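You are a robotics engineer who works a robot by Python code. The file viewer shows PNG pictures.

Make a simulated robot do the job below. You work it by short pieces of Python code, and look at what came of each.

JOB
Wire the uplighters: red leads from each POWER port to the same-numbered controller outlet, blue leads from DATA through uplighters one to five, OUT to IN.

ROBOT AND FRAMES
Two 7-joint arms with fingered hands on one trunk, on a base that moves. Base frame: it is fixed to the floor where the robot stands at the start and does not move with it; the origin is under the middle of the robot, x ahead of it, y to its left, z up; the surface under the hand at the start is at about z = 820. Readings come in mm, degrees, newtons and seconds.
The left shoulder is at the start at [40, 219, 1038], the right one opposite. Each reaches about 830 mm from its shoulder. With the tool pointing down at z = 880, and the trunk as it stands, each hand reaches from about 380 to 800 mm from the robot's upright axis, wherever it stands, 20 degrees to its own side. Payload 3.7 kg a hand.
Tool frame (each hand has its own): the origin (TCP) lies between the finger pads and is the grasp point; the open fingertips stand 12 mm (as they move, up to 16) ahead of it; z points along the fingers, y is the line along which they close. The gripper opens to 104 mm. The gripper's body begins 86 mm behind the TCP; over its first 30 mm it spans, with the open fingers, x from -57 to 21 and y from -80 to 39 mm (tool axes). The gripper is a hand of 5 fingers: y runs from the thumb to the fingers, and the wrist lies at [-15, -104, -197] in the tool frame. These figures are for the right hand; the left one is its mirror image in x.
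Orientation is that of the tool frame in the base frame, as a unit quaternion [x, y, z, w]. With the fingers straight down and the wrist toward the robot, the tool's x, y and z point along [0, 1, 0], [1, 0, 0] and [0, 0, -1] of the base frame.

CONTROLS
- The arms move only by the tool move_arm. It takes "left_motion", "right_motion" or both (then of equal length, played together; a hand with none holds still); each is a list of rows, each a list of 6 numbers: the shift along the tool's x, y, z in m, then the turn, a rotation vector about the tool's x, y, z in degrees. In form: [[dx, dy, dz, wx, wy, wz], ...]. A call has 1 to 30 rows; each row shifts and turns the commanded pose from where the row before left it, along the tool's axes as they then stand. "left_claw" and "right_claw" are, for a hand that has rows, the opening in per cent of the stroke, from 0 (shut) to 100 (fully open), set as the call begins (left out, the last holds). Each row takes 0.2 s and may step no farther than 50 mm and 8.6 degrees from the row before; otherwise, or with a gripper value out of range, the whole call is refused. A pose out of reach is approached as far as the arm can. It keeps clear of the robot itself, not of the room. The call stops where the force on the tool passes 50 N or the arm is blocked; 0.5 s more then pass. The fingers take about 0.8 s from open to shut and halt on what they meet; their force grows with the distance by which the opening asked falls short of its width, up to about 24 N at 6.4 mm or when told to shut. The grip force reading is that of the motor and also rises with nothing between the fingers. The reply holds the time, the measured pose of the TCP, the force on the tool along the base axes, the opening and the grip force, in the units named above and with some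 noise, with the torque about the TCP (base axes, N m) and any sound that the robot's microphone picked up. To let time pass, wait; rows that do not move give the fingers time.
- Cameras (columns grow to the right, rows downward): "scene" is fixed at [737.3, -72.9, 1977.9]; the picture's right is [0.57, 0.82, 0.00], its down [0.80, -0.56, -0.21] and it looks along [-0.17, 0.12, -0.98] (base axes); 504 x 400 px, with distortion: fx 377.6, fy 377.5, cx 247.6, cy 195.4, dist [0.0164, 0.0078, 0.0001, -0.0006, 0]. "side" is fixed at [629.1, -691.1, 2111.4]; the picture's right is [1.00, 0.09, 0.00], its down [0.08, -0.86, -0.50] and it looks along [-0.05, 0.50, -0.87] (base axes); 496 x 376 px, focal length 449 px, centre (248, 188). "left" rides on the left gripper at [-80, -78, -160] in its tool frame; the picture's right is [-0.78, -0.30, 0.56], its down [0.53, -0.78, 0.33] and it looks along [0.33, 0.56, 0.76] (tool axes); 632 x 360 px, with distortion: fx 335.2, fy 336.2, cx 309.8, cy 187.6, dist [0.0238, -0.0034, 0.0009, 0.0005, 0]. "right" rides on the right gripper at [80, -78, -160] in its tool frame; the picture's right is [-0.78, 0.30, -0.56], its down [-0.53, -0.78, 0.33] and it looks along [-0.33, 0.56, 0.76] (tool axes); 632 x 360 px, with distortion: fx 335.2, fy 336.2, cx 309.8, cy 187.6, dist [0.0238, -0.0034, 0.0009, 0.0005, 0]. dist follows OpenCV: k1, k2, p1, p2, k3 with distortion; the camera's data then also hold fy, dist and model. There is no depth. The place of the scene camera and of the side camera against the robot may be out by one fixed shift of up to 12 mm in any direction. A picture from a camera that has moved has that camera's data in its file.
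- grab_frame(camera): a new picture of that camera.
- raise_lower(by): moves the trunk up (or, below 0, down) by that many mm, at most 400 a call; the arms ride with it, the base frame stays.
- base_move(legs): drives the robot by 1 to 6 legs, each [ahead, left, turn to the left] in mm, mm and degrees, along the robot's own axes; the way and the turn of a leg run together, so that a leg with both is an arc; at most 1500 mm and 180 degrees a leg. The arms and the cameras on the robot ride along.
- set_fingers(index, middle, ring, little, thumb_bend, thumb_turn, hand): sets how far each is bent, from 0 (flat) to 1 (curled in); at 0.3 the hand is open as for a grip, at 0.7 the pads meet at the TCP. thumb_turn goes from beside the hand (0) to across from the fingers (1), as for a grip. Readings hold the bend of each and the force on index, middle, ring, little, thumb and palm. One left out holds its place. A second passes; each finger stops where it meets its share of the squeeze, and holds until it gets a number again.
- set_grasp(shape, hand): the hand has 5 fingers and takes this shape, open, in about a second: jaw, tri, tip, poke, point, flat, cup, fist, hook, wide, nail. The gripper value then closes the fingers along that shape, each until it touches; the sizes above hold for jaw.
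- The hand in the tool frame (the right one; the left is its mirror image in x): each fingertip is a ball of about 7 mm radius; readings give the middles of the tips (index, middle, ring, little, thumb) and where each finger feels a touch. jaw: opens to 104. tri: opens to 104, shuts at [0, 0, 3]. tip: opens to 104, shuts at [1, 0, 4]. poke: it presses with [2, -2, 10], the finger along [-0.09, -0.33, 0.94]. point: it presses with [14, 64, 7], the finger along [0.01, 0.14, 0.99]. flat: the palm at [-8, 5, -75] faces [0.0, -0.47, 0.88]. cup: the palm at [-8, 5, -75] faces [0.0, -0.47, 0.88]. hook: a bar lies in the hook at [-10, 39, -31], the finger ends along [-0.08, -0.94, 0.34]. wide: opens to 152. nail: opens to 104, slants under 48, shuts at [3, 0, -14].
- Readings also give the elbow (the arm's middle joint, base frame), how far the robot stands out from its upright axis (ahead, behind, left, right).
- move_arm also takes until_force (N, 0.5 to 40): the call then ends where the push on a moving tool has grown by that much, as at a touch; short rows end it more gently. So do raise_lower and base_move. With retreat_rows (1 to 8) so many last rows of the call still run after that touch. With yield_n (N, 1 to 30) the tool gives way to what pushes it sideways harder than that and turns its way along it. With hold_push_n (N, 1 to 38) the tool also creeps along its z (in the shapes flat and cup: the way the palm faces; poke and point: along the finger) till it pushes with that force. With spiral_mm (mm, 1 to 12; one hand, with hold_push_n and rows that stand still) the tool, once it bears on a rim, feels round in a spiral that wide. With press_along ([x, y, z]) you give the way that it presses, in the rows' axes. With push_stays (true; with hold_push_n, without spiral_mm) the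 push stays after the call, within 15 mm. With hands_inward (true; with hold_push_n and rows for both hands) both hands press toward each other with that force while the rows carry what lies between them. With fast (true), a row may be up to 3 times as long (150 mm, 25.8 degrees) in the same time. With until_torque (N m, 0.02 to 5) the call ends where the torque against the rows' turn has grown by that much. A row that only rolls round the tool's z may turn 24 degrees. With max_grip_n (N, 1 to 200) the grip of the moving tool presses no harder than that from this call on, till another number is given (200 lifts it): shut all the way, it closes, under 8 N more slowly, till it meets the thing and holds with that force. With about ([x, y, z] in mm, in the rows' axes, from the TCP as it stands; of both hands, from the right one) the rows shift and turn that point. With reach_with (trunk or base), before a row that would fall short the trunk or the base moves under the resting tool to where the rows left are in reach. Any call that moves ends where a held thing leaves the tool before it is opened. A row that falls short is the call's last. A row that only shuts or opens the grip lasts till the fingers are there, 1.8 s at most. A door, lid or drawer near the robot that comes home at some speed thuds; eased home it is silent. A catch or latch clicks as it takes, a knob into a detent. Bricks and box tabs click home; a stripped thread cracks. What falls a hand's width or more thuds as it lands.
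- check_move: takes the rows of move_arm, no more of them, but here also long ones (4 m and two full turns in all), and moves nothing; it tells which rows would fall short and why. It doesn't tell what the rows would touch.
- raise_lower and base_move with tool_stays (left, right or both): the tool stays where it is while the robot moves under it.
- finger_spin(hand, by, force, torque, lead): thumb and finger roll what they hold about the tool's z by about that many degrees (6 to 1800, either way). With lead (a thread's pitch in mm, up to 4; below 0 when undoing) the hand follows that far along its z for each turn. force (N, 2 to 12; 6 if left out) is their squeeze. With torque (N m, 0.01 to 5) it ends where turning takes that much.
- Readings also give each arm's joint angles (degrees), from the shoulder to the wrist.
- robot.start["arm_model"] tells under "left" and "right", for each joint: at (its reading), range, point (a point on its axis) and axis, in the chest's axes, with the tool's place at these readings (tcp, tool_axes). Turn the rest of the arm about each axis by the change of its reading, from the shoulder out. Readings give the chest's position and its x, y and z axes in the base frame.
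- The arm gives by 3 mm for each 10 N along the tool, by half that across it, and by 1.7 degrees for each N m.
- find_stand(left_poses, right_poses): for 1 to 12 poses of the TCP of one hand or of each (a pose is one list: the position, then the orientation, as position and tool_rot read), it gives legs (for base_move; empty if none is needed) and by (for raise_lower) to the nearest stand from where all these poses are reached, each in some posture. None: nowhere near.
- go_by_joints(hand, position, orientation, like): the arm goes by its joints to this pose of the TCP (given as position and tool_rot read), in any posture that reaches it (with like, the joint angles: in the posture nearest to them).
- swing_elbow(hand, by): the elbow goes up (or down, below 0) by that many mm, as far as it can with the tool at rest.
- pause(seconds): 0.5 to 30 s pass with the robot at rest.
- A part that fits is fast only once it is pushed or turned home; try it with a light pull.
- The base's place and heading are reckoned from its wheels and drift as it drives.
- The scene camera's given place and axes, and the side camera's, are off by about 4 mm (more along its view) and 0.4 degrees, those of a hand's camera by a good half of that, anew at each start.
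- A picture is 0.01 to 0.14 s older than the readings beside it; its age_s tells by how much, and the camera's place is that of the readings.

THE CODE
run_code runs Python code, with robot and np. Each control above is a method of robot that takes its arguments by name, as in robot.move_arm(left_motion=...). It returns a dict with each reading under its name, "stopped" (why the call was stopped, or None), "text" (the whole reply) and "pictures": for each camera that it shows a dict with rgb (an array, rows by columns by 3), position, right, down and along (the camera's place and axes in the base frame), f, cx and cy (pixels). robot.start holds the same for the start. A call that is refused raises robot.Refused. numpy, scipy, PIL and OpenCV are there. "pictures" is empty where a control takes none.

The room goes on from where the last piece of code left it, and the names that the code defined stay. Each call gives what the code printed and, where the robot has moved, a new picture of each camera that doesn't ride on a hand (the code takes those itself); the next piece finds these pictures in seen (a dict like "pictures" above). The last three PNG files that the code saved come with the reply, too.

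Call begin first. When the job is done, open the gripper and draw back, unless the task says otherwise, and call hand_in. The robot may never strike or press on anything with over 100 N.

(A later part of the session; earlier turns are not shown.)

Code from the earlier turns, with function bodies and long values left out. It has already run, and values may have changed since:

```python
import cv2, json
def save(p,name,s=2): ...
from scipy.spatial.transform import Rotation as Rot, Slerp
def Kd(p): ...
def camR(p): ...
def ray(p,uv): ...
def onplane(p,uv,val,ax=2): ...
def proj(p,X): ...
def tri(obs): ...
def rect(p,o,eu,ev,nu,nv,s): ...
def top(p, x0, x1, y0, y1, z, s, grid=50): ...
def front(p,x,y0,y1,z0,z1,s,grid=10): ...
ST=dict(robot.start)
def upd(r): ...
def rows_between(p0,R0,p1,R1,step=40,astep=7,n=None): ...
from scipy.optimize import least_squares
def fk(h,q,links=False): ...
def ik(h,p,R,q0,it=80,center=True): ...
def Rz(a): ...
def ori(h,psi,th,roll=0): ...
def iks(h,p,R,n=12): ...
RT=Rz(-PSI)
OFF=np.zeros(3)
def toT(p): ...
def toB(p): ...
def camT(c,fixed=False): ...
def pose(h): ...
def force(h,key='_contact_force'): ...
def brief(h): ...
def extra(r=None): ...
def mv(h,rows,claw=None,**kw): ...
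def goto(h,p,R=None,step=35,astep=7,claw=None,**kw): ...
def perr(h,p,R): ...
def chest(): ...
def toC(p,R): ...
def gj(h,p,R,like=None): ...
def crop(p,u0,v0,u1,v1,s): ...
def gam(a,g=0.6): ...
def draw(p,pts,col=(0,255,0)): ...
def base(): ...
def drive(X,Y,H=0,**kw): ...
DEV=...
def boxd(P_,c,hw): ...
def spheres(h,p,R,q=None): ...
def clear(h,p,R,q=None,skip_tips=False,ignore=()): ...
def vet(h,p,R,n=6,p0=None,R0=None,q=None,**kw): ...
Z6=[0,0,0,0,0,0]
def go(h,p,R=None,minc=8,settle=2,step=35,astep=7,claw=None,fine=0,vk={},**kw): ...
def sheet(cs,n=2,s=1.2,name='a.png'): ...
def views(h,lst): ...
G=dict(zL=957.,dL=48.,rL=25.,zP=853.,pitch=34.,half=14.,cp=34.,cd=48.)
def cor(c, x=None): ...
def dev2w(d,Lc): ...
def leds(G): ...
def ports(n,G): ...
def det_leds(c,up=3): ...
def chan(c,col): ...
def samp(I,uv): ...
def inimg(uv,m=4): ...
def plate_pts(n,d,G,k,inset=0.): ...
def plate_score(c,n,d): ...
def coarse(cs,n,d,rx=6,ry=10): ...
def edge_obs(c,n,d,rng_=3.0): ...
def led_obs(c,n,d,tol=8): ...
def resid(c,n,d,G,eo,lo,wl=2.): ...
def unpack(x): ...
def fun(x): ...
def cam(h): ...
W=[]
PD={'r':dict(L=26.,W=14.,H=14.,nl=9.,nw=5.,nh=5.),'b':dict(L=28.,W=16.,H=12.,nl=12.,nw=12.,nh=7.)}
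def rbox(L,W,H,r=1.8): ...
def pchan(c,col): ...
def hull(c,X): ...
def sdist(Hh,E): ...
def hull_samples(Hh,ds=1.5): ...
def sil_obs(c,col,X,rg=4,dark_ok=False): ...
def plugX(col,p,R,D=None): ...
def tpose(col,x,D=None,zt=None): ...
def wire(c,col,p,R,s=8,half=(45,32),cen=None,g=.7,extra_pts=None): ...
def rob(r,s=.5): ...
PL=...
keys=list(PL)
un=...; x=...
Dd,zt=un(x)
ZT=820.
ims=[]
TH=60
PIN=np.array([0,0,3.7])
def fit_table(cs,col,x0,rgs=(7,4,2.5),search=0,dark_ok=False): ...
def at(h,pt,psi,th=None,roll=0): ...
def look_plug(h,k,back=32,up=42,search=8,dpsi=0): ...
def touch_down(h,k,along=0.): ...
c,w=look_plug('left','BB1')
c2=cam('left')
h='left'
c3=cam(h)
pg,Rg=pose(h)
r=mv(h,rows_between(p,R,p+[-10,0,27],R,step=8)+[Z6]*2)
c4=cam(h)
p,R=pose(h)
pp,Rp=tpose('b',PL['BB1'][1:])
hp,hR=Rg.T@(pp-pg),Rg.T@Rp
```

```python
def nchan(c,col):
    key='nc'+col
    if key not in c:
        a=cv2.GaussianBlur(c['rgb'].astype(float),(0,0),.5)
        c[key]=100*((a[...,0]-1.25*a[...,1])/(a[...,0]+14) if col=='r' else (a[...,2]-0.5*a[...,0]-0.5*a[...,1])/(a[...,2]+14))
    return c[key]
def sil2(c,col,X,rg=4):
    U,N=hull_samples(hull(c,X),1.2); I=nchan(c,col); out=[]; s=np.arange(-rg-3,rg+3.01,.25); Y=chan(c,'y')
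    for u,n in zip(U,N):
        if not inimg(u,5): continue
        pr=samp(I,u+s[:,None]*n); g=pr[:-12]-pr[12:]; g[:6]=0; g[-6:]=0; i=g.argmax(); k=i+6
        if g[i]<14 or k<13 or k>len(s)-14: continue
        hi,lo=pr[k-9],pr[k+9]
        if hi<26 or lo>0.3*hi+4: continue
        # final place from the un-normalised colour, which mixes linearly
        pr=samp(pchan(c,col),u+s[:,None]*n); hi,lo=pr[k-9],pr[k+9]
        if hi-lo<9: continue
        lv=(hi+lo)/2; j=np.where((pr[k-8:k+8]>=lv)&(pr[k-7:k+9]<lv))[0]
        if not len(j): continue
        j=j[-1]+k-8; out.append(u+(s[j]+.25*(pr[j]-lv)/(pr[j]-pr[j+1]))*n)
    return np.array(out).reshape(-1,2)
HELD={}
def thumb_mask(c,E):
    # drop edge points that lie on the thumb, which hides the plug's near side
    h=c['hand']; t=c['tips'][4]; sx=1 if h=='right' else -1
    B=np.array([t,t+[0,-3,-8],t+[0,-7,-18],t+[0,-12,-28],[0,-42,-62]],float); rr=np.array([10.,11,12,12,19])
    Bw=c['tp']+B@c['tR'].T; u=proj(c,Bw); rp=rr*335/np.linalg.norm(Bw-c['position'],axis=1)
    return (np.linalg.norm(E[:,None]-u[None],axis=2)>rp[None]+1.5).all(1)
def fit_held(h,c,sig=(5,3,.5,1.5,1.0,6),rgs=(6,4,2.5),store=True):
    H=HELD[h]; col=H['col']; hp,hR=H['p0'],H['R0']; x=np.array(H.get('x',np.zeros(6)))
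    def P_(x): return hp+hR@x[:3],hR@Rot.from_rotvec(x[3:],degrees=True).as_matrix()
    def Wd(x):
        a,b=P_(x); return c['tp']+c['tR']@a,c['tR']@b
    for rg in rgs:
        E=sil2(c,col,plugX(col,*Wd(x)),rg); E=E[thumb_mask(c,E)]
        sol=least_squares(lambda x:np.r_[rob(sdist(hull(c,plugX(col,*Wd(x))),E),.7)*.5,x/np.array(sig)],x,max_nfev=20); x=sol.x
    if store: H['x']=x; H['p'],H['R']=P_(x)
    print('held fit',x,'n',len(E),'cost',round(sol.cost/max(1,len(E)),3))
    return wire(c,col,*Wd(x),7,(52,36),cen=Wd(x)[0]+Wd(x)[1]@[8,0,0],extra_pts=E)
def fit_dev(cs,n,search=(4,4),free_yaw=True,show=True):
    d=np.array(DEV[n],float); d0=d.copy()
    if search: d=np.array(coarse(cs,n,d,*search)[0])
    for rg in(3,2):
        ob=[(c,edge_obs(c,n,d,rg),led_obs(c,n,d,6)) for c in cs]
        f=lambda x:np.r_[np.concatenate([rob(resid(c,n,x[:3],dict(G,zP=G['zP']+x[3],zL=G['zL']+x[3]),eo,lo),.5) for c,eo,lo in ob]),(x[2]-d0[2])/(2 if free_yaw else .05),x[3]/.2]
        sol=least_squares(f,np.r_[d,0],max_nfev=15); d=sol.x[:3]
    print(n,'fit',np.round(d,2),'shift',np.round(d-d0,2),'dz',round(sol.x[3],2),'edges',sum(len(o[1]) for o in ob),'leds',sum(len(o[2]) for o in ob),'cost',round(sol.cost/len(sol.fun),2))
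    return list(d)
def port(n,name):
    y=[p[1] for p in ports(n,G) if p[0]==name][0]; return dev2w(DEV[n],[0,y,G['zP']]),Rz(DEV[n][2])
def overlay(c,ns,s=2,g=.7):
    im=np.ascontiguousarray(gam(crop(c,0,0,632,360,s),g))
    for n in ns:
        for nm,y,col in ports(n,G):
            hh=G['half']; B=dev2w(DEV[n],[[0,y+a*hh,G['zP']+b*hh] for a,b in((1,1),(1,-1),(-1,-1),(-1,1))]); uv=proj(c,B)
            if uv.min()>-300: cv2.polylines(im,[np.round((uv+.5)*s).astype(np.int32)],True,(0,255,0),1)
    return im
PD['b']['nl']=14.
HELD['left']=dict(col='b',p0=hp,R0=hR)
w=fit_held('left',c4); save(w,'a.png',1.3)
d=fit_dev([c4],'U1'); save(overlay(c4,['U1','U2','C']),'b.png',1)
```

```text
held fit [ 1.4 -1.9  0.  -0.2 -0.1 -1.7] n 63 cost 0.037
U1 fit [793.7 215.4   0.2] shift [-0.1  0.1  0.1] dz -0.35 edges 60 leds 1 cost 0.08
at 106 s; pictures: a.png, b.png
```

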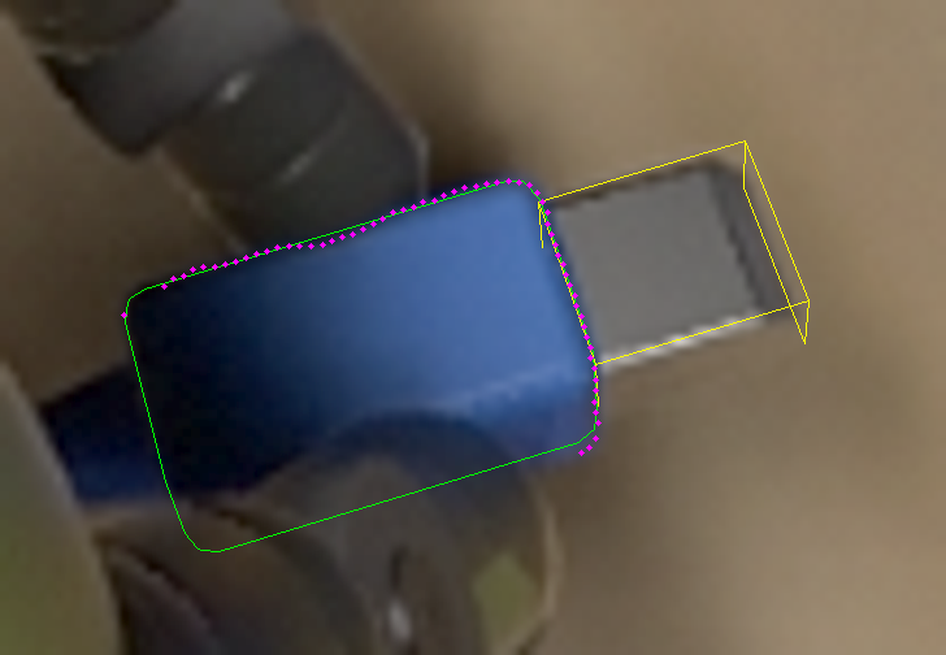

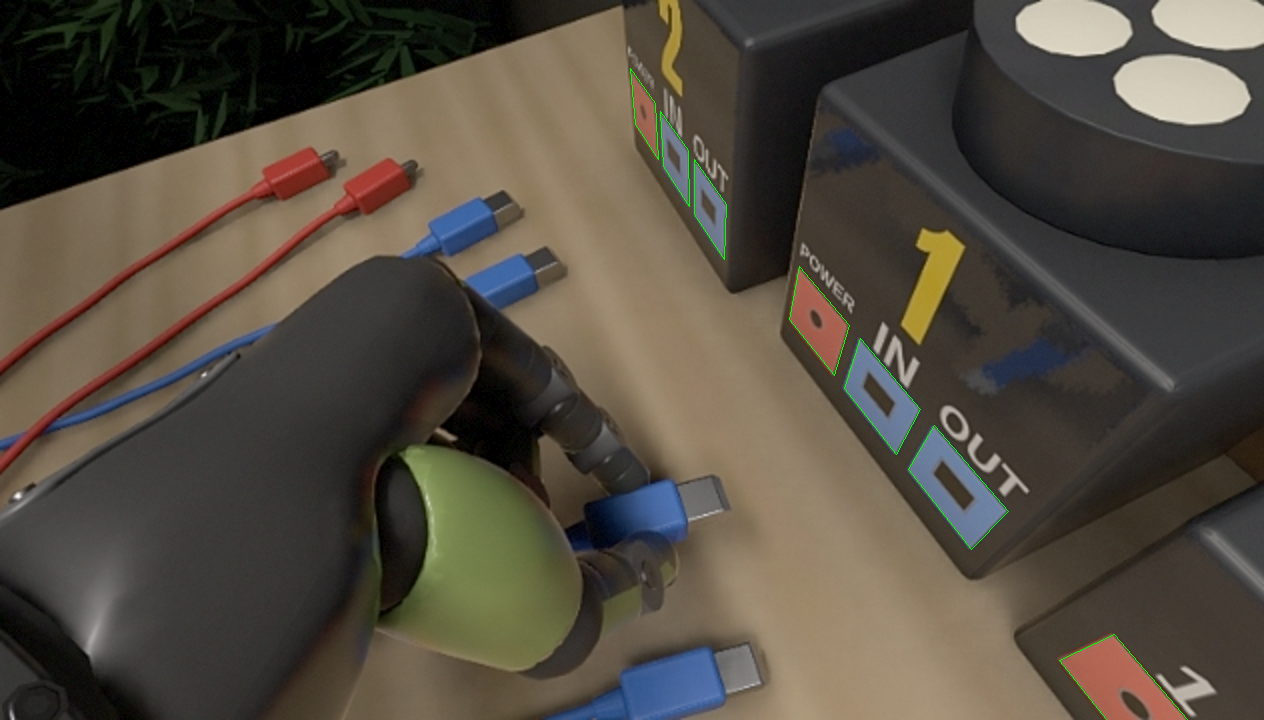

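```python
PD['b'].update(W=15.,L=28.)
fit_held('left',c4)
def tipoff(col): return PD[col]['L']/2+PD[col]['nl']
def tool_for(h,Pp,Rp,gap,dy=0,dz=0):
    H=HELD[h]; R=Rp@H['R'].T; cen=Pp+Rp@[-gap-tipoff(H['col']),dy,dz]; return cen-R@H['p'],R
def plug_w(h):
    H=HELD[h]; p,R=pose(h); return p+R@H['p'],R@H['R']
def tip_rel(h,Pp,Rp):
    p,R=plug_w(h); t=p+R@[tipoff(HELD[h]['col']),0,0]
    return Rp.T@(t-Pp),Rot.from_matrix(Rp.T@R).as_rotvec(degrees=True)
h='left'; Pp,Rp=port('U1','IN')
go(h,*tool_for(h,Pp,Rp,16),minc=3,step=15)
go(h,*tool_for(h,Pp,Rp,5),minc=3,step=6,fine=3); brief(h); print(tip_rel(h,Pp,Rp))
c5=cam(h); w=fit_held(h,c5); print(tip_rel(h,Pp,Rp))
def zoom(c,ns,h,s=7):
    im=overlay(c,ns,s); u=proj(c,c['tp']+c['tR']@HELD[h]['p']+c['tR']@HELD[h]['R']@[18,0,0]).astype(int)
    return im[max(0,u[1]-55)*s:(u[1]+55)*s,(u[0]-80)*s:(u[0]+80)*s]
save(w,'a.png',1); save(zoom(c5,['U1'],h),'b.png',1)
```

```text
held fit [ 1.2 -2.1 -0.  -0.1 -0.  -1.6] n 63 cost 0.03
  >> None ['left_touch: [[-0.4, 4.9, 3.3], -, -, -, [1.2, -10.0, 3.7]]']
  >> None ['left_touch: [[-0.7, 5.2, 3.1], -, -, -, [-0.7, -10.0, 1.4]]']
  >> None ['left_touch: [[-1.0, 4.5, 2.7], -, -, -, [-0.7, -10.6, 1.5]]']
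  >> None ['left_touch: [[-1.2, 6.0, 3.4], -, -, -, [-0.6, -9.7, 1.3]]']
  >> None ['left_touch: [[-0.4, 4.5, 2.9], -, -, -, [-0.6, -10.2, 1.3]]']
l t 110.6 p [759.2 217.4 858.2] F [-0.3  0.2  0.3] w 12.5 ff [10.1, 0.1, 0.0, 0.0, 10.1, 0.0] q [  95   13 -118   57 -117   82  -27] stop: None
(array([-5.2,  0.8,  0.1]), array([ 0.1, -0.1, -0.1]))
held fit [ 0.5 -3.4 -0.   0.  -0.2  1. ] n 51 cost 0.038
(array([-5.9,  0.8,  0.2]), array([ 0.2, -0.3,  2.6]))
at 111 s; pictures: scene, side, a.png, b.png
```

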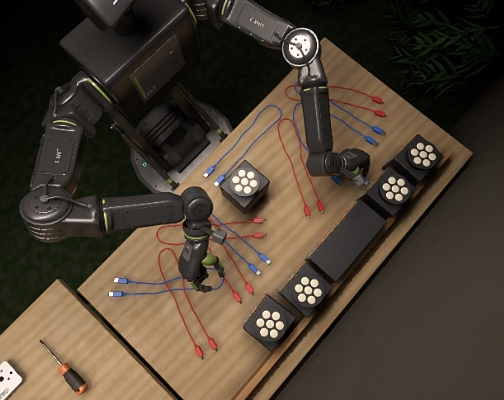

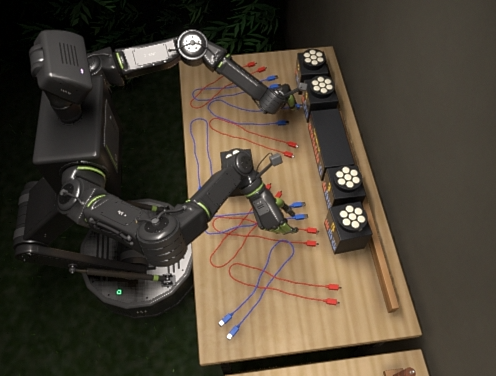

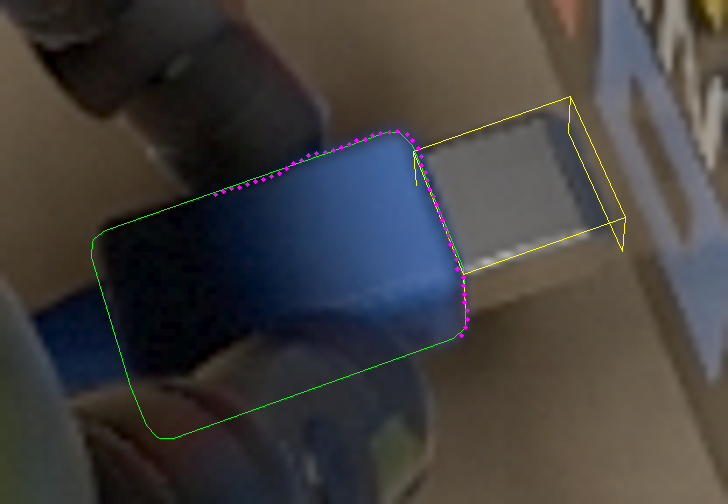

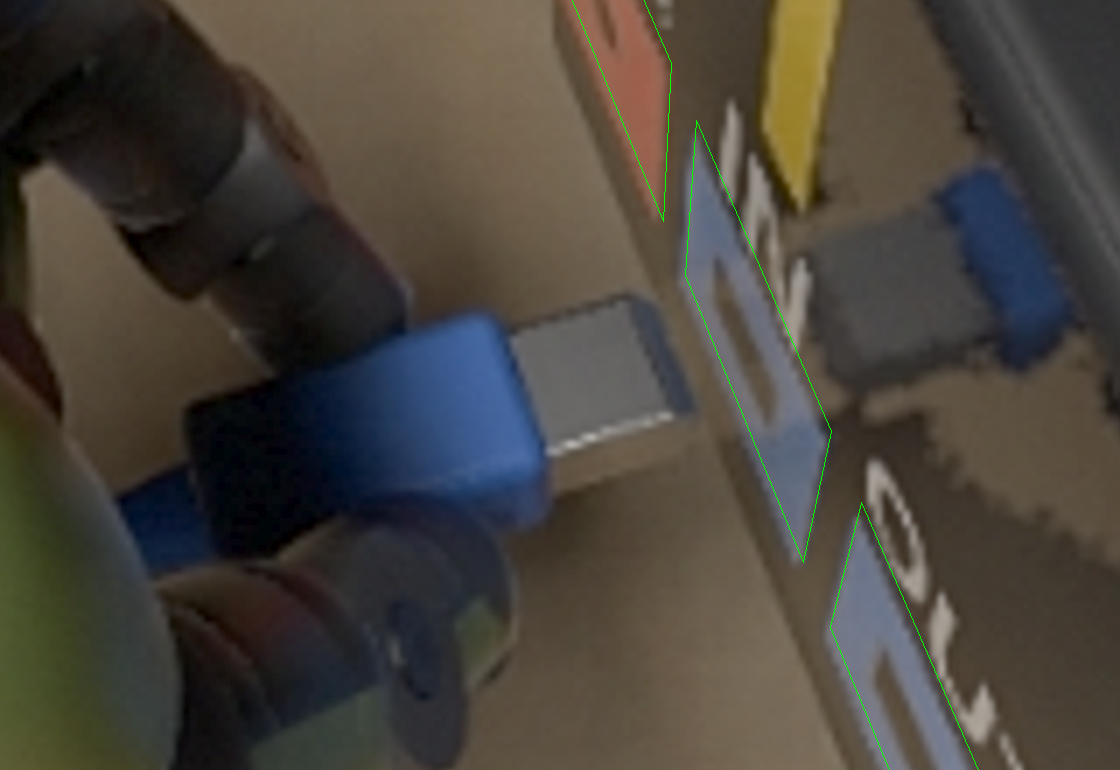

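```python
def mv(h,rows,claw=None,**kw):
    a={h+'_motion':rows}
    if claw is not None: a[h+'_claw']=claw
    r=upd(robot.move_arm(**a,**kw)); e=[l for l in extra(r) if '_touch' not in l and l!=r['stopped']]
    st=r['stopped']
    if st and 'changed by as much' in st: st=st.split('(')[0]+'(force)'
    if st or e: print('  >>',st or '',e or '')
    return r
def brief(h):
    p,R=pose(h); ff=ST[h+'_finger forces']
    print(h[0],'t',ST['time'],'p',p,'F',force(h),'w',ST[h+'_gripper_width'],'ff',ff,'q',np.round(ST[h+'_joint angles']).astype(int))
def rel(h,d,step=1.,tail=0,claw=None,**kw):
    p,R=pose(h); return mv(h,rows_between(p,R,p+np.array(d,float),R,step=step)+[Z6]*tail,claw,**kw)
def stat(h,Pp,Rp,tag=''):
    t,a=tip_rel(h,Pp,Rp); print(tag,'tip',t,'F',Rp.T@force(h),'ff',ST[h+'_finger forces'],'w',ST[h+'_gripper_width'])
    return t
rel(h,Rp@[22,0,0],until_force=4); stat(h,Pp,Rp)
c6=cam(h); save(zoom(c6,['U1'],h),'b.png',1)
```

```text
>> stopped in row 15 (force) 
 tip [5.6 0.1 0.5] F [-3.4  0.6  1. ] ff [22.4, 0.0, 0.0, 0.0, 22.1, 0.1] w 10.4
at 114 s; pictures: scene, side, b.png
```

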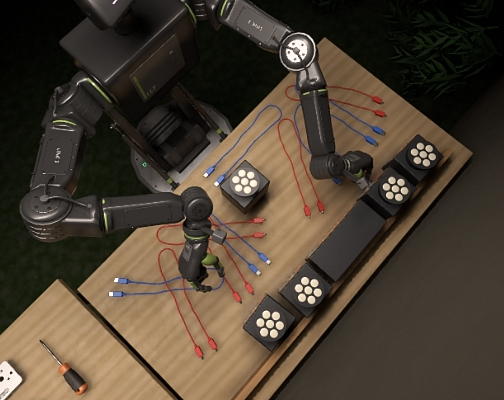

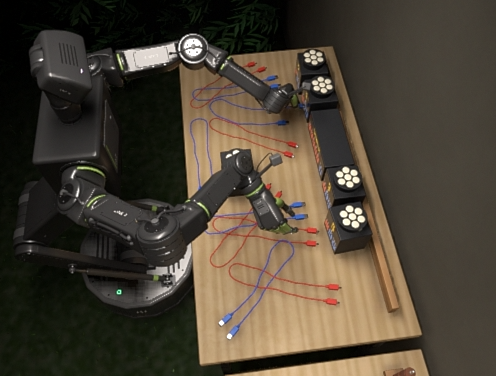

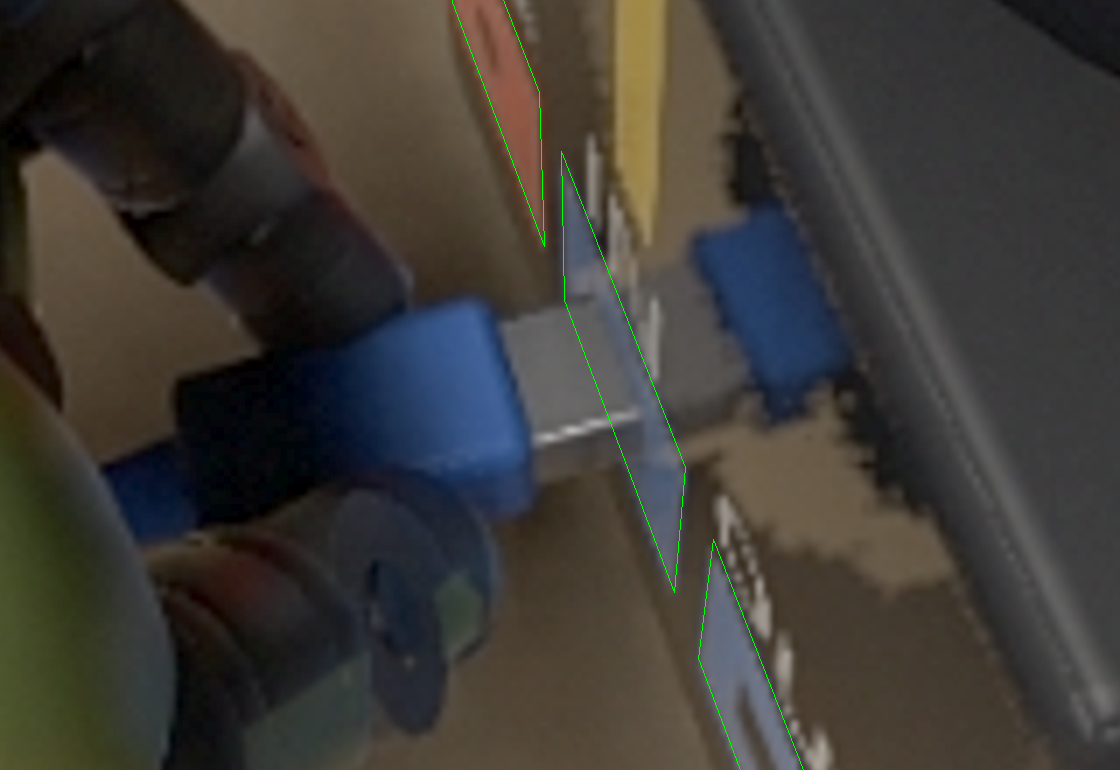

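```python
ims=[]
for i in range(4):
    r=rel(h,Rp@[3,0,0],until_force=8,tail=1); t=stat(h,Pp,Rp); c=cam(h); ims.append(zoom(c,['U1'],h,5))
    if (Rp.T@force(h))[0]<-13: break
sheet(ims,2,1)
```

```text
tip [8.6 0.3 0.9] F [-5.1  0.8  0.4] ff [22.6, 0.0, 0.0, 0.1, 22.1, 0.1] w 10.4
 tip [9.1 0.6 0.8] F [-7.8  1.2  1.2] ff [22.9, 0.1, 0.0, 0.0, 22.2, 0.1] w 10.4
 tip [13.5  0.3  1. ] F [-8.7  0.2  1.6] ff [22.7, 0.0, 0.1, 0.0, 22.5, 0.0] w 10.4
  >>  ['heard: snap']
 tip [15.6 -0.7  1.7] F [-10.9  -1.3   1.3] ff [22.0, 0.0, 0.0, 0.0, 23.1, 0.2] w 10.4
at 119 s; pictures: scene, side, a.png
```

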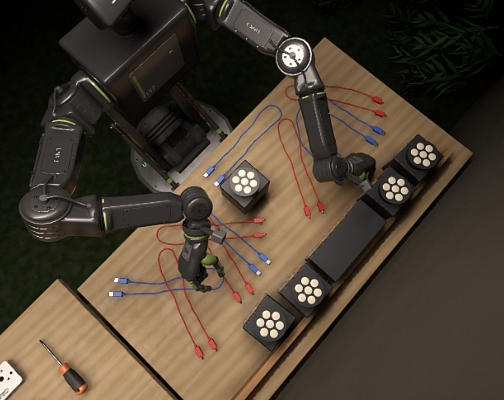

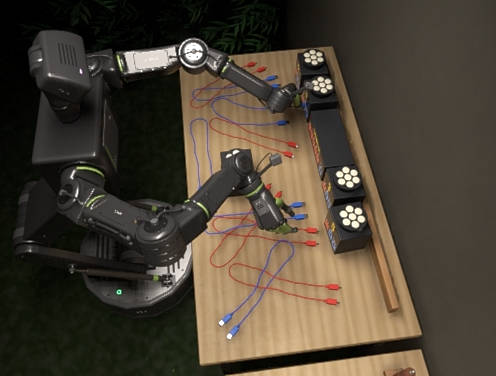

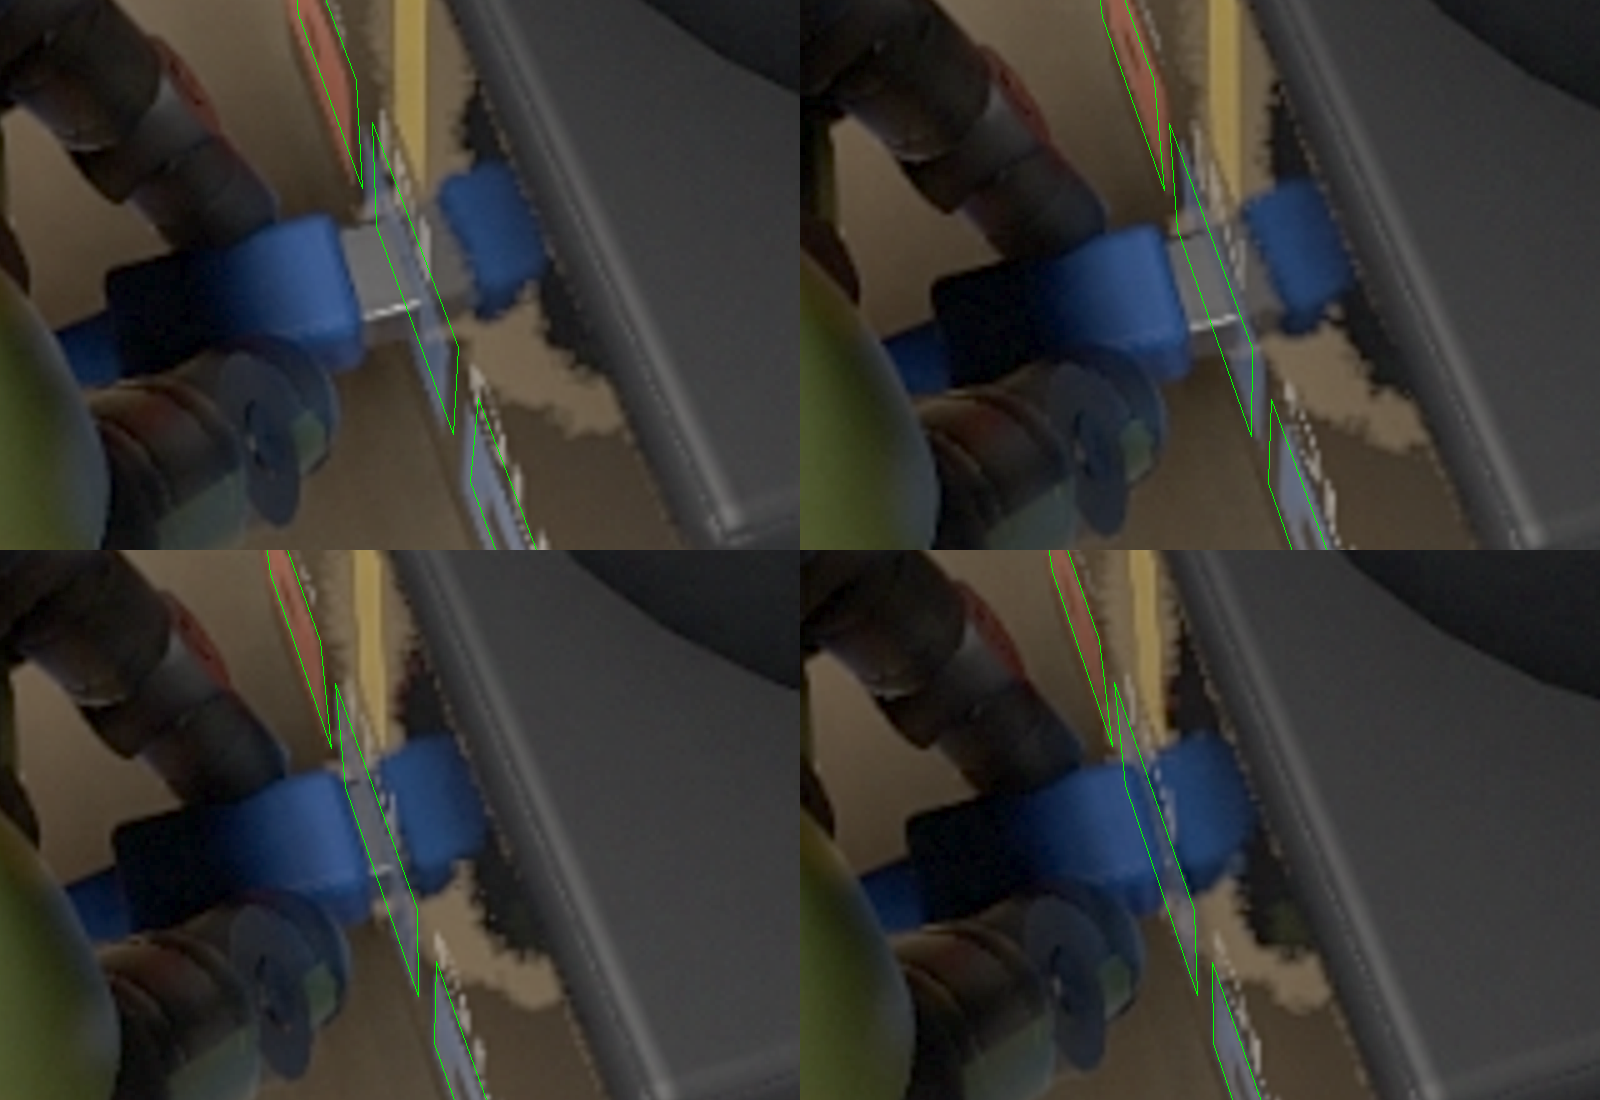

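```python
rel(h,Rp@[1.5,0,0],step=.75,tail=2); stat(h,Pp,Rp,'more')
def unload(h,Pp,Rp,want=0.):
    for i in range(4):
        mv(h,[Z6]*2); F=Rp.T@force(h,'_mean force')
        if abs(F[0]-want)<1.0: break
        rel(h,Rp@[np.clip((F[0]-want)*0.25,-3.5,3.5),0,0],step=1.5,tail=1)
    return F
print(unload(h,Pp,Rp,0)); stat(h,Pp,Rp,'slack')
rel(h,Rp@[-1.5,0,0],step=.5,until_force=2.5,tail=2); stat(h,Pp,Rp,'pull')
c=cam(h); ims=[zoom(c,['U1'],h,5)]
print(unload(h,Pp,Rp,-1))
r=mv(h,[Z6]*3,20); brief(h); print(r[h+'_fingertips'])
c=cam(h); ims.append(zoom(c,['U1'],h,5))
rel(h,Rp@[-6,0,22],step=5,until_force=4); brief(h)
p,R=pose(h); go(h,p+Rp@[-45,0,15],settle=3); c=cam(h)
sheet(ims,2,1); save(overlay(c,['U1']),'b.png',1)
```

```text
more tip [14.3  1.3  1.3] F [-14.   -1.    1.1] ff [21.9, 0.0, 0.0, 0.0, 22.7, 0.0] w 10.4
[-1.7 -1.2  0.2]
slack tip [12.4 -0.5  0.6] F [-0.5 -1.6 -0.2] ff [20.5, 0.1, 0.0, 0.1, 22.3, 0.1] w 10.6
  >> stopped in row 4 (force) 
pull tip [13.6  0.8  1.3] F [ 0.5 -1.4  0.6] ff [11.1, 0.0, 0.0, 0.1, 12.3, 0.0] w 11.7
[-0.3  0.3  0.8]
l t 132.1 p [778.4 217.  858.4] F [ 0.5 -0.  -0.7] w 22.1 ff [0.0, 0.0, 0.1, 0.0, 0.1, 0.1] q [  93    9 -117   48 -117   80  -32]
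[[0.1, 16.7, 3.3], [8.7, -3.1, -49.2], [25.6, -6.9, -55.3], [35.5, -9.2, -61.8], [-1.4, -17.8, 3.3]]
l t 133.8 p [772.8 218.  880.8] F [ 0.2 -0.7  0.1] w 22.1 ff [0.1, 0.0, 0.0, 0.0, 0.1, 0.0] q [  96   11 -117   52 -116   82  -31]
at 135 s; pictures: scene, side, a.png, b.png
```

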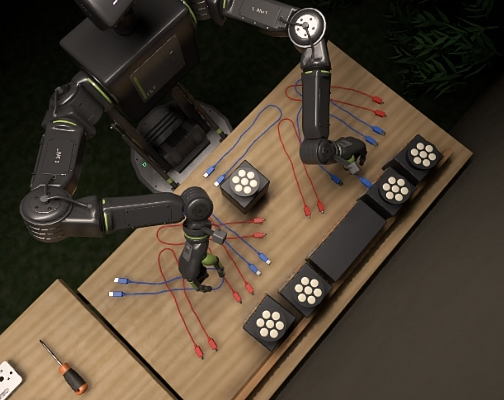

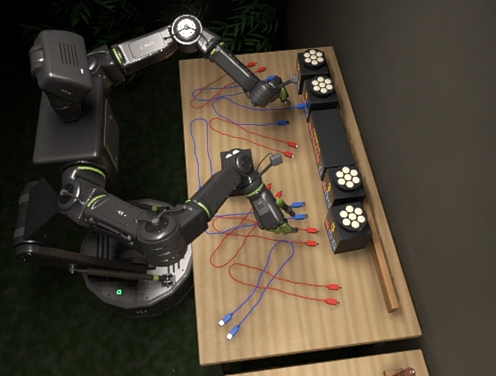

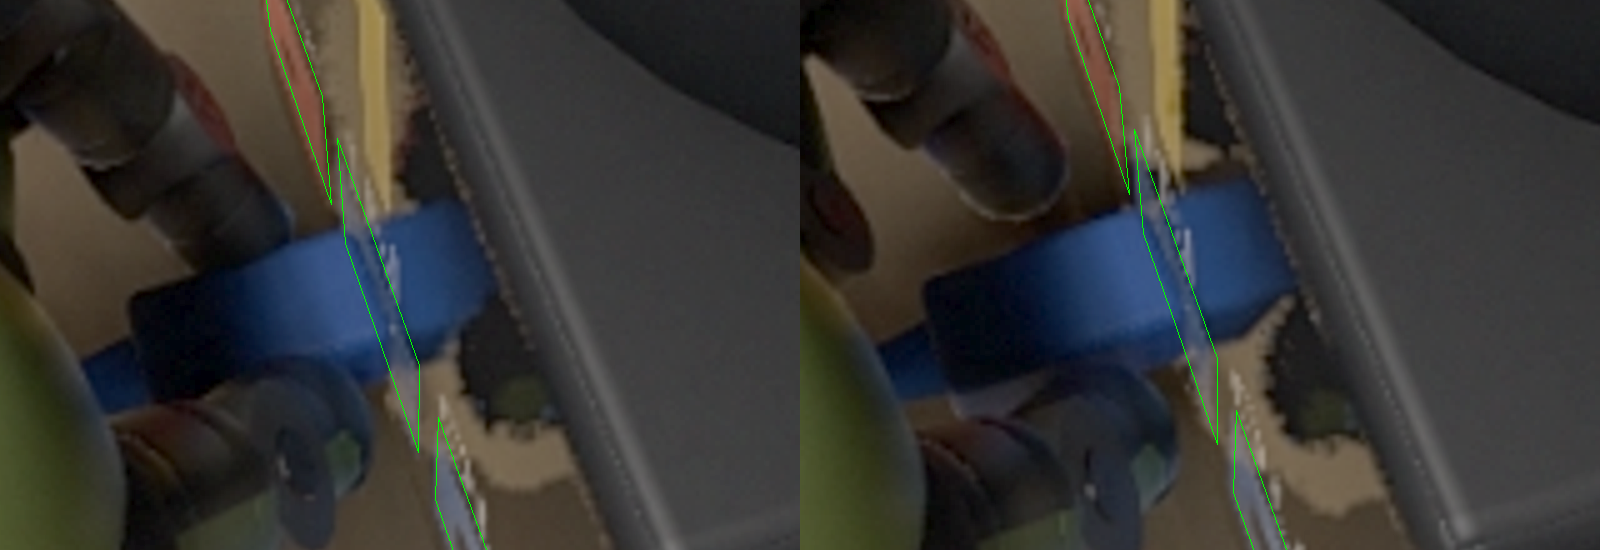

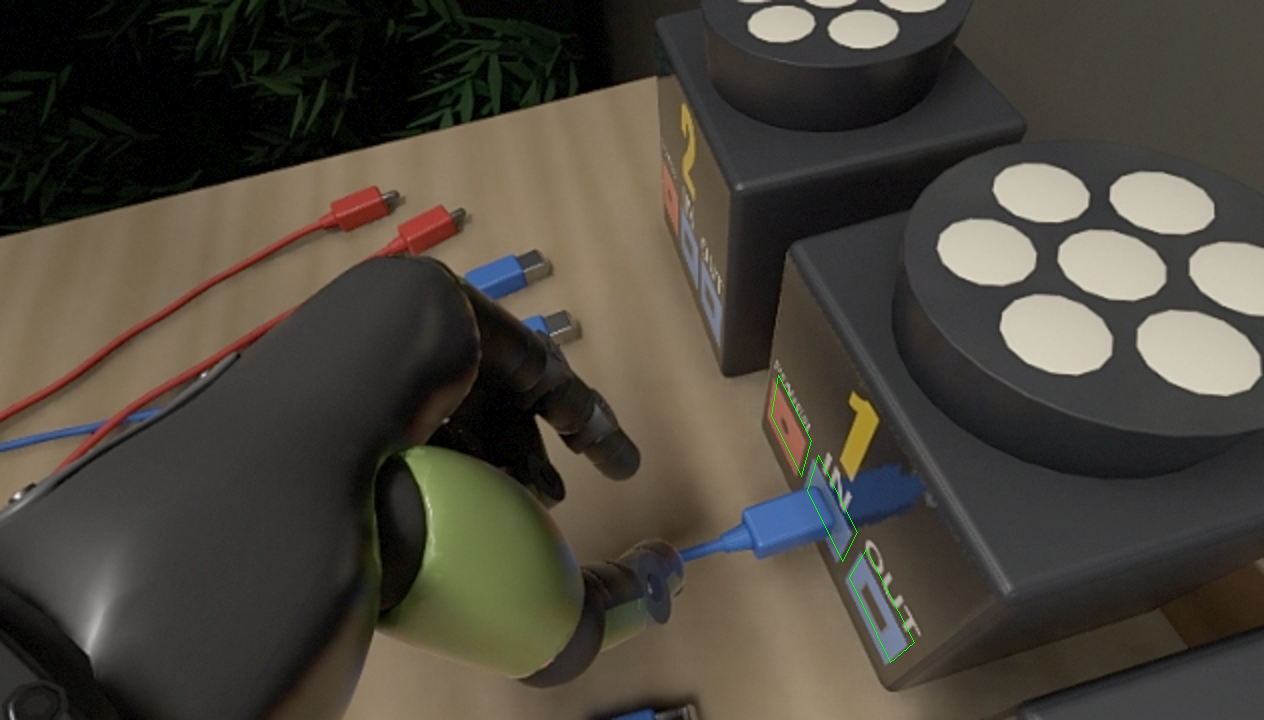

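```python
DONE=[('U1','IN')]
def reloc(cs,ns):
    """correct the odometry frame from devices that have not moved"""
    global RT,OFF
    ob=[]
    for n in ns:
        for c in cs:
            uv=proj(c,dev2w(DEV[n],[[0,y,853] for _,y,_ in ports(n,G)]))
            eo=edge_obs(c,n,coarse([c],n,DEV[n],6,8)[0]) if inimg(uv).any() else []
            eo=eo if len(eo)>=12 else []; lo=led_obs(c,n,DEV[n],10)
            if eo or lo: ob.append((c,n,eo,lo))
    if not ob: print('reloc: nothing seen'); return
    c0=np.mean([DEV[o[1]][:2] for o in ob],0)
    def T(x,d): return np.r_[(Rz(x[2])@np.r_[np.array(d[:2])-c0,0])[:2]+c0+x[:2],d[2]+x[2]]
    f=lambda x:np.r_[np.concatenate([rob(resid(c,n,T(x,DEV[n]),G,eo,lo)) for c,n,eo,lo in ob]),x[2]/.15]
    sol=least_squares(f,np.zeros(3)); x=sol.x; print('reloc',np.round(x,2),[(o[1],len(o[2]),len(o[3])) for o in ob],round(sol.cost/len(sol.fun),2))
    Ri=Rz(-x[2]); c3=np.r_[c0,0]; OFF=Ri@(OFF-c3-np.r_[x[:2],0])+c3; RT=Ri@RT
def grasp(h,k,along=0.,lift=(-6,0,30),th=None,roll=0):
    col,X,Y,a=PL[k]; P0=np.array([X,Y,ZT])+along*(Rz(a)@[1,0,0])
    go(h,*at(h,P0+[0,0,32],a,th,roll),settle=0,minc=2)
    go(h,*at(h,P0+[0,0,14],a,th,roll),minc=0,step=9,fine=1)
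    r=rel(h,[0,0,-9],until_force=2.5); p,R=pose(h); d=p+R@PIN-P0; print('touch: pinch',d,ST.get(h+'_touch'))
    if not r['stopped'] or not 6<d[2]<11.5: raise RuntimeError('odd touch')
    rel(h,[0,0,.4],tail=1); r=mv(h,[Z6]*3,0); pg,Rg=pose(h)
    pp,Rp=tpose(col,PL[k][1:]); pp[2]=0.5*(pp[2]+(pg+Rg@PIN)[2]-2.1)
    HELD[h]=dict(col=col,p0=Rg.T@(pp-pg),R0=Rg.T@Rp,k=k)
    if not 9<r[h+'_gripper_width']<16: raise RuntimeError('odd width %s'%r[h+'_gripper_width'])
    rel(h,Rz(a)@np.array(lift,float),step=8,tail=2); brief(h); print(ST.get(h+'_touch'))
    c=cam(h); return c,fit_held(h,c,sig=SIG)
SIG=(5,3,.4,1.0,.8,2.5)
def carry(h,pts,psi=None,step=25):
    H=HELD[h]
    for q in pts:
        R=Rz(q[3] if len(q)>3 else 0)@H['R'].T; go(h,np.array(q[:3],float)-R@H['p'],R,settle=0,step=step,astep=6)
def aim(h,n,name,gap=50,up=22,search=(4,4),upd_dev=True,dy=0):
    Pp,Rp=port(n,name); go(h,*tool_for(h,Pp,Rp,gap,dy,up),settle=3,step=20,minc=4); c=cam(h)
    w=fit_held(h,c,sig=SIG)
    d=fit_dev([c],n,search)
    if upd_dev: DEV[n]=d
    return c,w
DZ=0.6
def approach(h,n,name,dy=0.,dz=0.,gap=4):
    Pp,Rp=port(n,name)
    go(h,*tool_for(h,Pp,Rp,gap+12,dy,dz+DZ+10),minc=2,step=15,settle=0)
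    go(h,*tool_for(h,Pp,Rp,gap+5,dy,dz+DZ),minc=2,step=5,settle=2,until_force=5)
    go(h,*tool_for(h,Pp,Rp,gap,dy,dz+DZ),minc=1,step=2.5,settle=2,fine=1,until_force=5); stat(h,Pp,Rp,'near')
    c=cam(h); H=HELD[h]; p,R=plug_w(h)
    return c,wire(c,H['col'],p,R,7,(60,40),cen=p+R@[15,0,0])
def heard(): return [l for l in extra() if l.startswith('heard')]
def push(h,n,name,fmax=14,first=4):
    Pp,Rp=port(n,name); nl=PD[HELD[h]['col']]['nl']; t=tip_rel(h,Pp,Rp)[0]; snap=False
    r=rel(h,Rp@[nl-t[0]+2,0,0],until_force=first); t=stat(h,Pp,Rp,'first'); snap|=bool(heard())
    if t[0]<2.2 and not snap: return 'rim'
    for i in range(9):
        r=rel(h,Rp@[2.5,0,0],step=.85,until_force=8,tail=1); snap|=bool(heard()); t=stat(h,Pp,Rp,'   '); F=-(Rp.T@force(h))[0]
        if F>fmax or (snap and F>9): break
    return 'snap' if snap else 'nosnap'
def release(h,n,name,claw=19,back=(-40,0,18)):
    Pp,Rp=port(n,name); unload(h,Pp,Rp,-1.)
    r=mv(h,[Z6]*3,claw); brief(h)
    r=rel(h,Rp@[-4,0,22],step=5.5,until_force=4)
    if r['stopped']: raise RuntimeError('caught on the way up')
    p,R=pose(h); go(h,p+Rp@np.array(back,float),settle=3,minc=3); c=cam(h); col=HELD[h]['col']
    DONE.append((n,name)); DEV[n]=fit_dev([c],n,(3,2)) if n!='C' else DEV[n]
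    Pp,Rp=port(n,name)
    return c,wire(c,col,Pp-Rp@[PD[col]['L']/2,0,0],Rp,7,(60,40))
def topview(name='t.png',x0=330,x1=930,y0=-620,y1=550,s=1.3,which='scene'):
    c=cam(which); save(top(c,x0,x1,y0,y1,826,s),name,1); return c
go('left',[680,300,960],ori('left',0,TH))
go('right',[560,-300,1020],ori('right',0,TH))
drive(75,-190)
go('left',[700,150,930],ori('left',0,50),settle=3); c=cam('left'); reloc([c],['U1','U2','C'])
c,w=look_plug('left','BB2'); save(w,'a.png',1); topview()
```

```text
drive [  74.4 -195.4   -0. ] None []
reloc [-2.4 -2.7 -0. ] [('U1', 55, 7), ('U2', 32, 6), ('C', 30, 0)] 0.15
BB2 fit [707.4 171.   -1.9] n 43 cost 0.2 shift [ 8.2 -1.4  9.5]
at 142 s; pictures: scene, side, a.png, t.png
```

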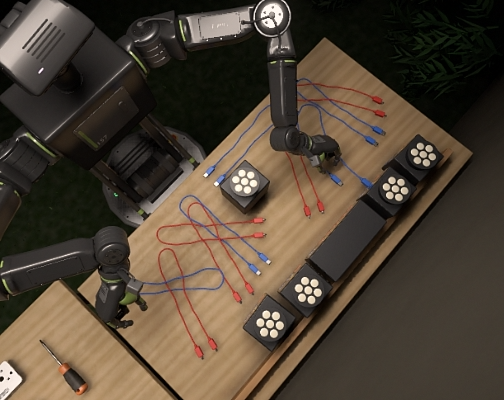

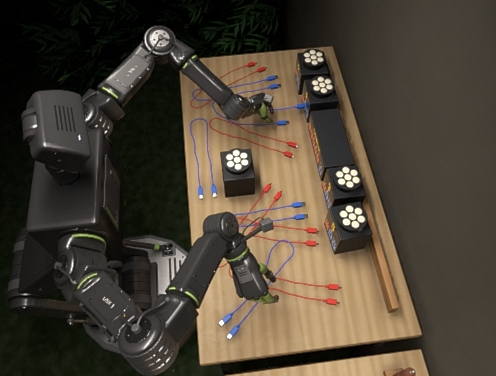

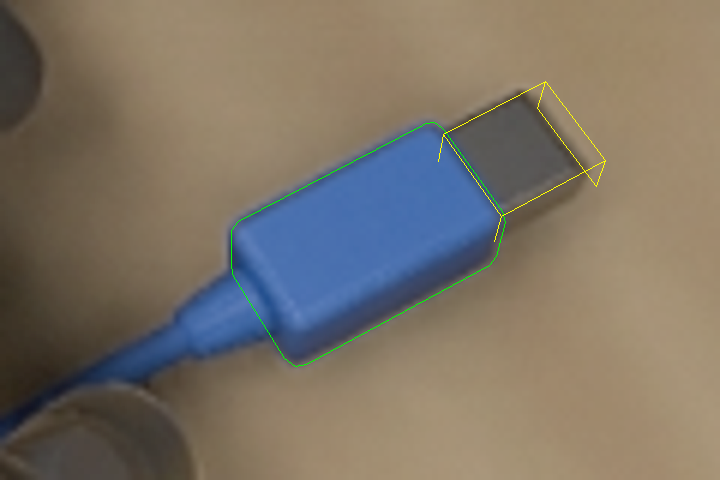

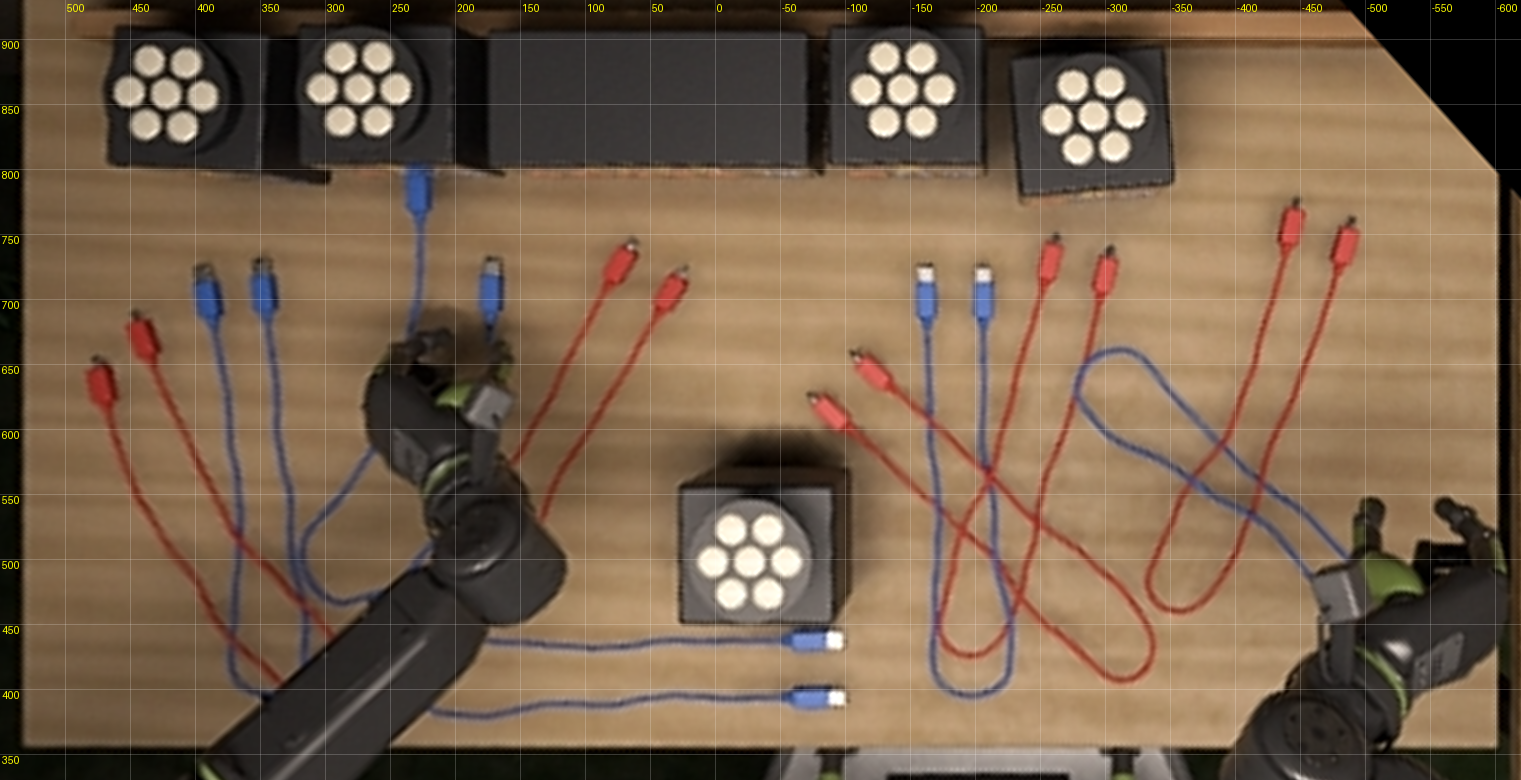

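```python
h='left'
c,w0=grasp(h,'BB2')
carry(h,[(715,150,890),(725,30,890)])
c,w1=aim(h,'C','DATA')
save(np.hstack([w0,w1]),'a.png',1); save(overlay(c,['C','U3']),'b.png',1); topview()
```

```text
>> stopped in row 9 (force) 
touch: pinch [0.8 0.  9.8] [None, None, None, None, [5.6, -24.2, 12.0]]
Traceback (most recent call last):
  File "code28", line 3, in <module>
    c,w0=grasp(h,'BB2')
         ~~~~~^^^^^^^^^
  File "code27", line 28, in grasp
    if not 9<r[h+'_gripper_width']<16: raise RuntimeError('odd width %s'%r[h+'_gripper_width'])
                                       ^^^^^^^^^^^^^^^^^^^^^^^^^^^^^^^^^^^^^^^^^^^^^^^^^^^^^^^^
RuntimeError: odd width 8.8
at 149 s; pictures: scene, side
```

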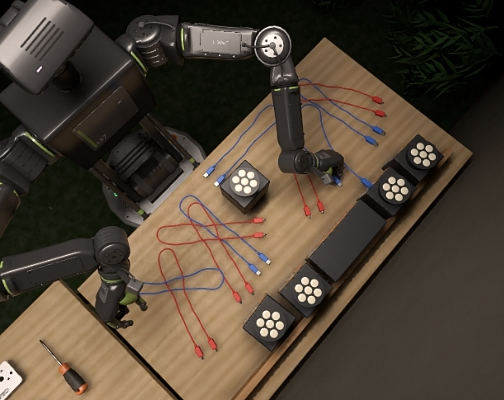

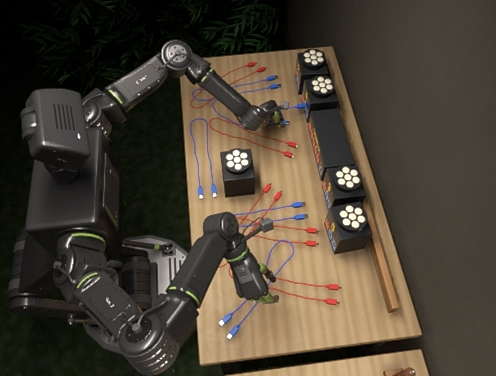

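```python
brief(h); print(ST.get('left_touch'),ST['left_fingertips'])
c=cam(h); save(wire(c,'b',*tpose('b',PL['BB2'][1:]),9,(60,40)),'a.png',1)
```

```text
l t 149.0 p [706.5 171.3 832.7] F [-0.2 -0.9  0.6] w 8.8 ff [12.0, 0.0, 0.0, 0.0, 13.3, 0.1] q [  97   40 -122   83 -129   74  -24]
[[-2.0, 4.3, 4.3], None, None, None, [0.0, -11.4, 5.1]] [[-2.0, 9.3, 3.9], [9.3, -3.0, -48.9], [24.8, -7.2, -55.4], [35.7, -8.3, -63.3], [0.0, -15.3, 3.5]]
at 149 s; pictures: a.png
```

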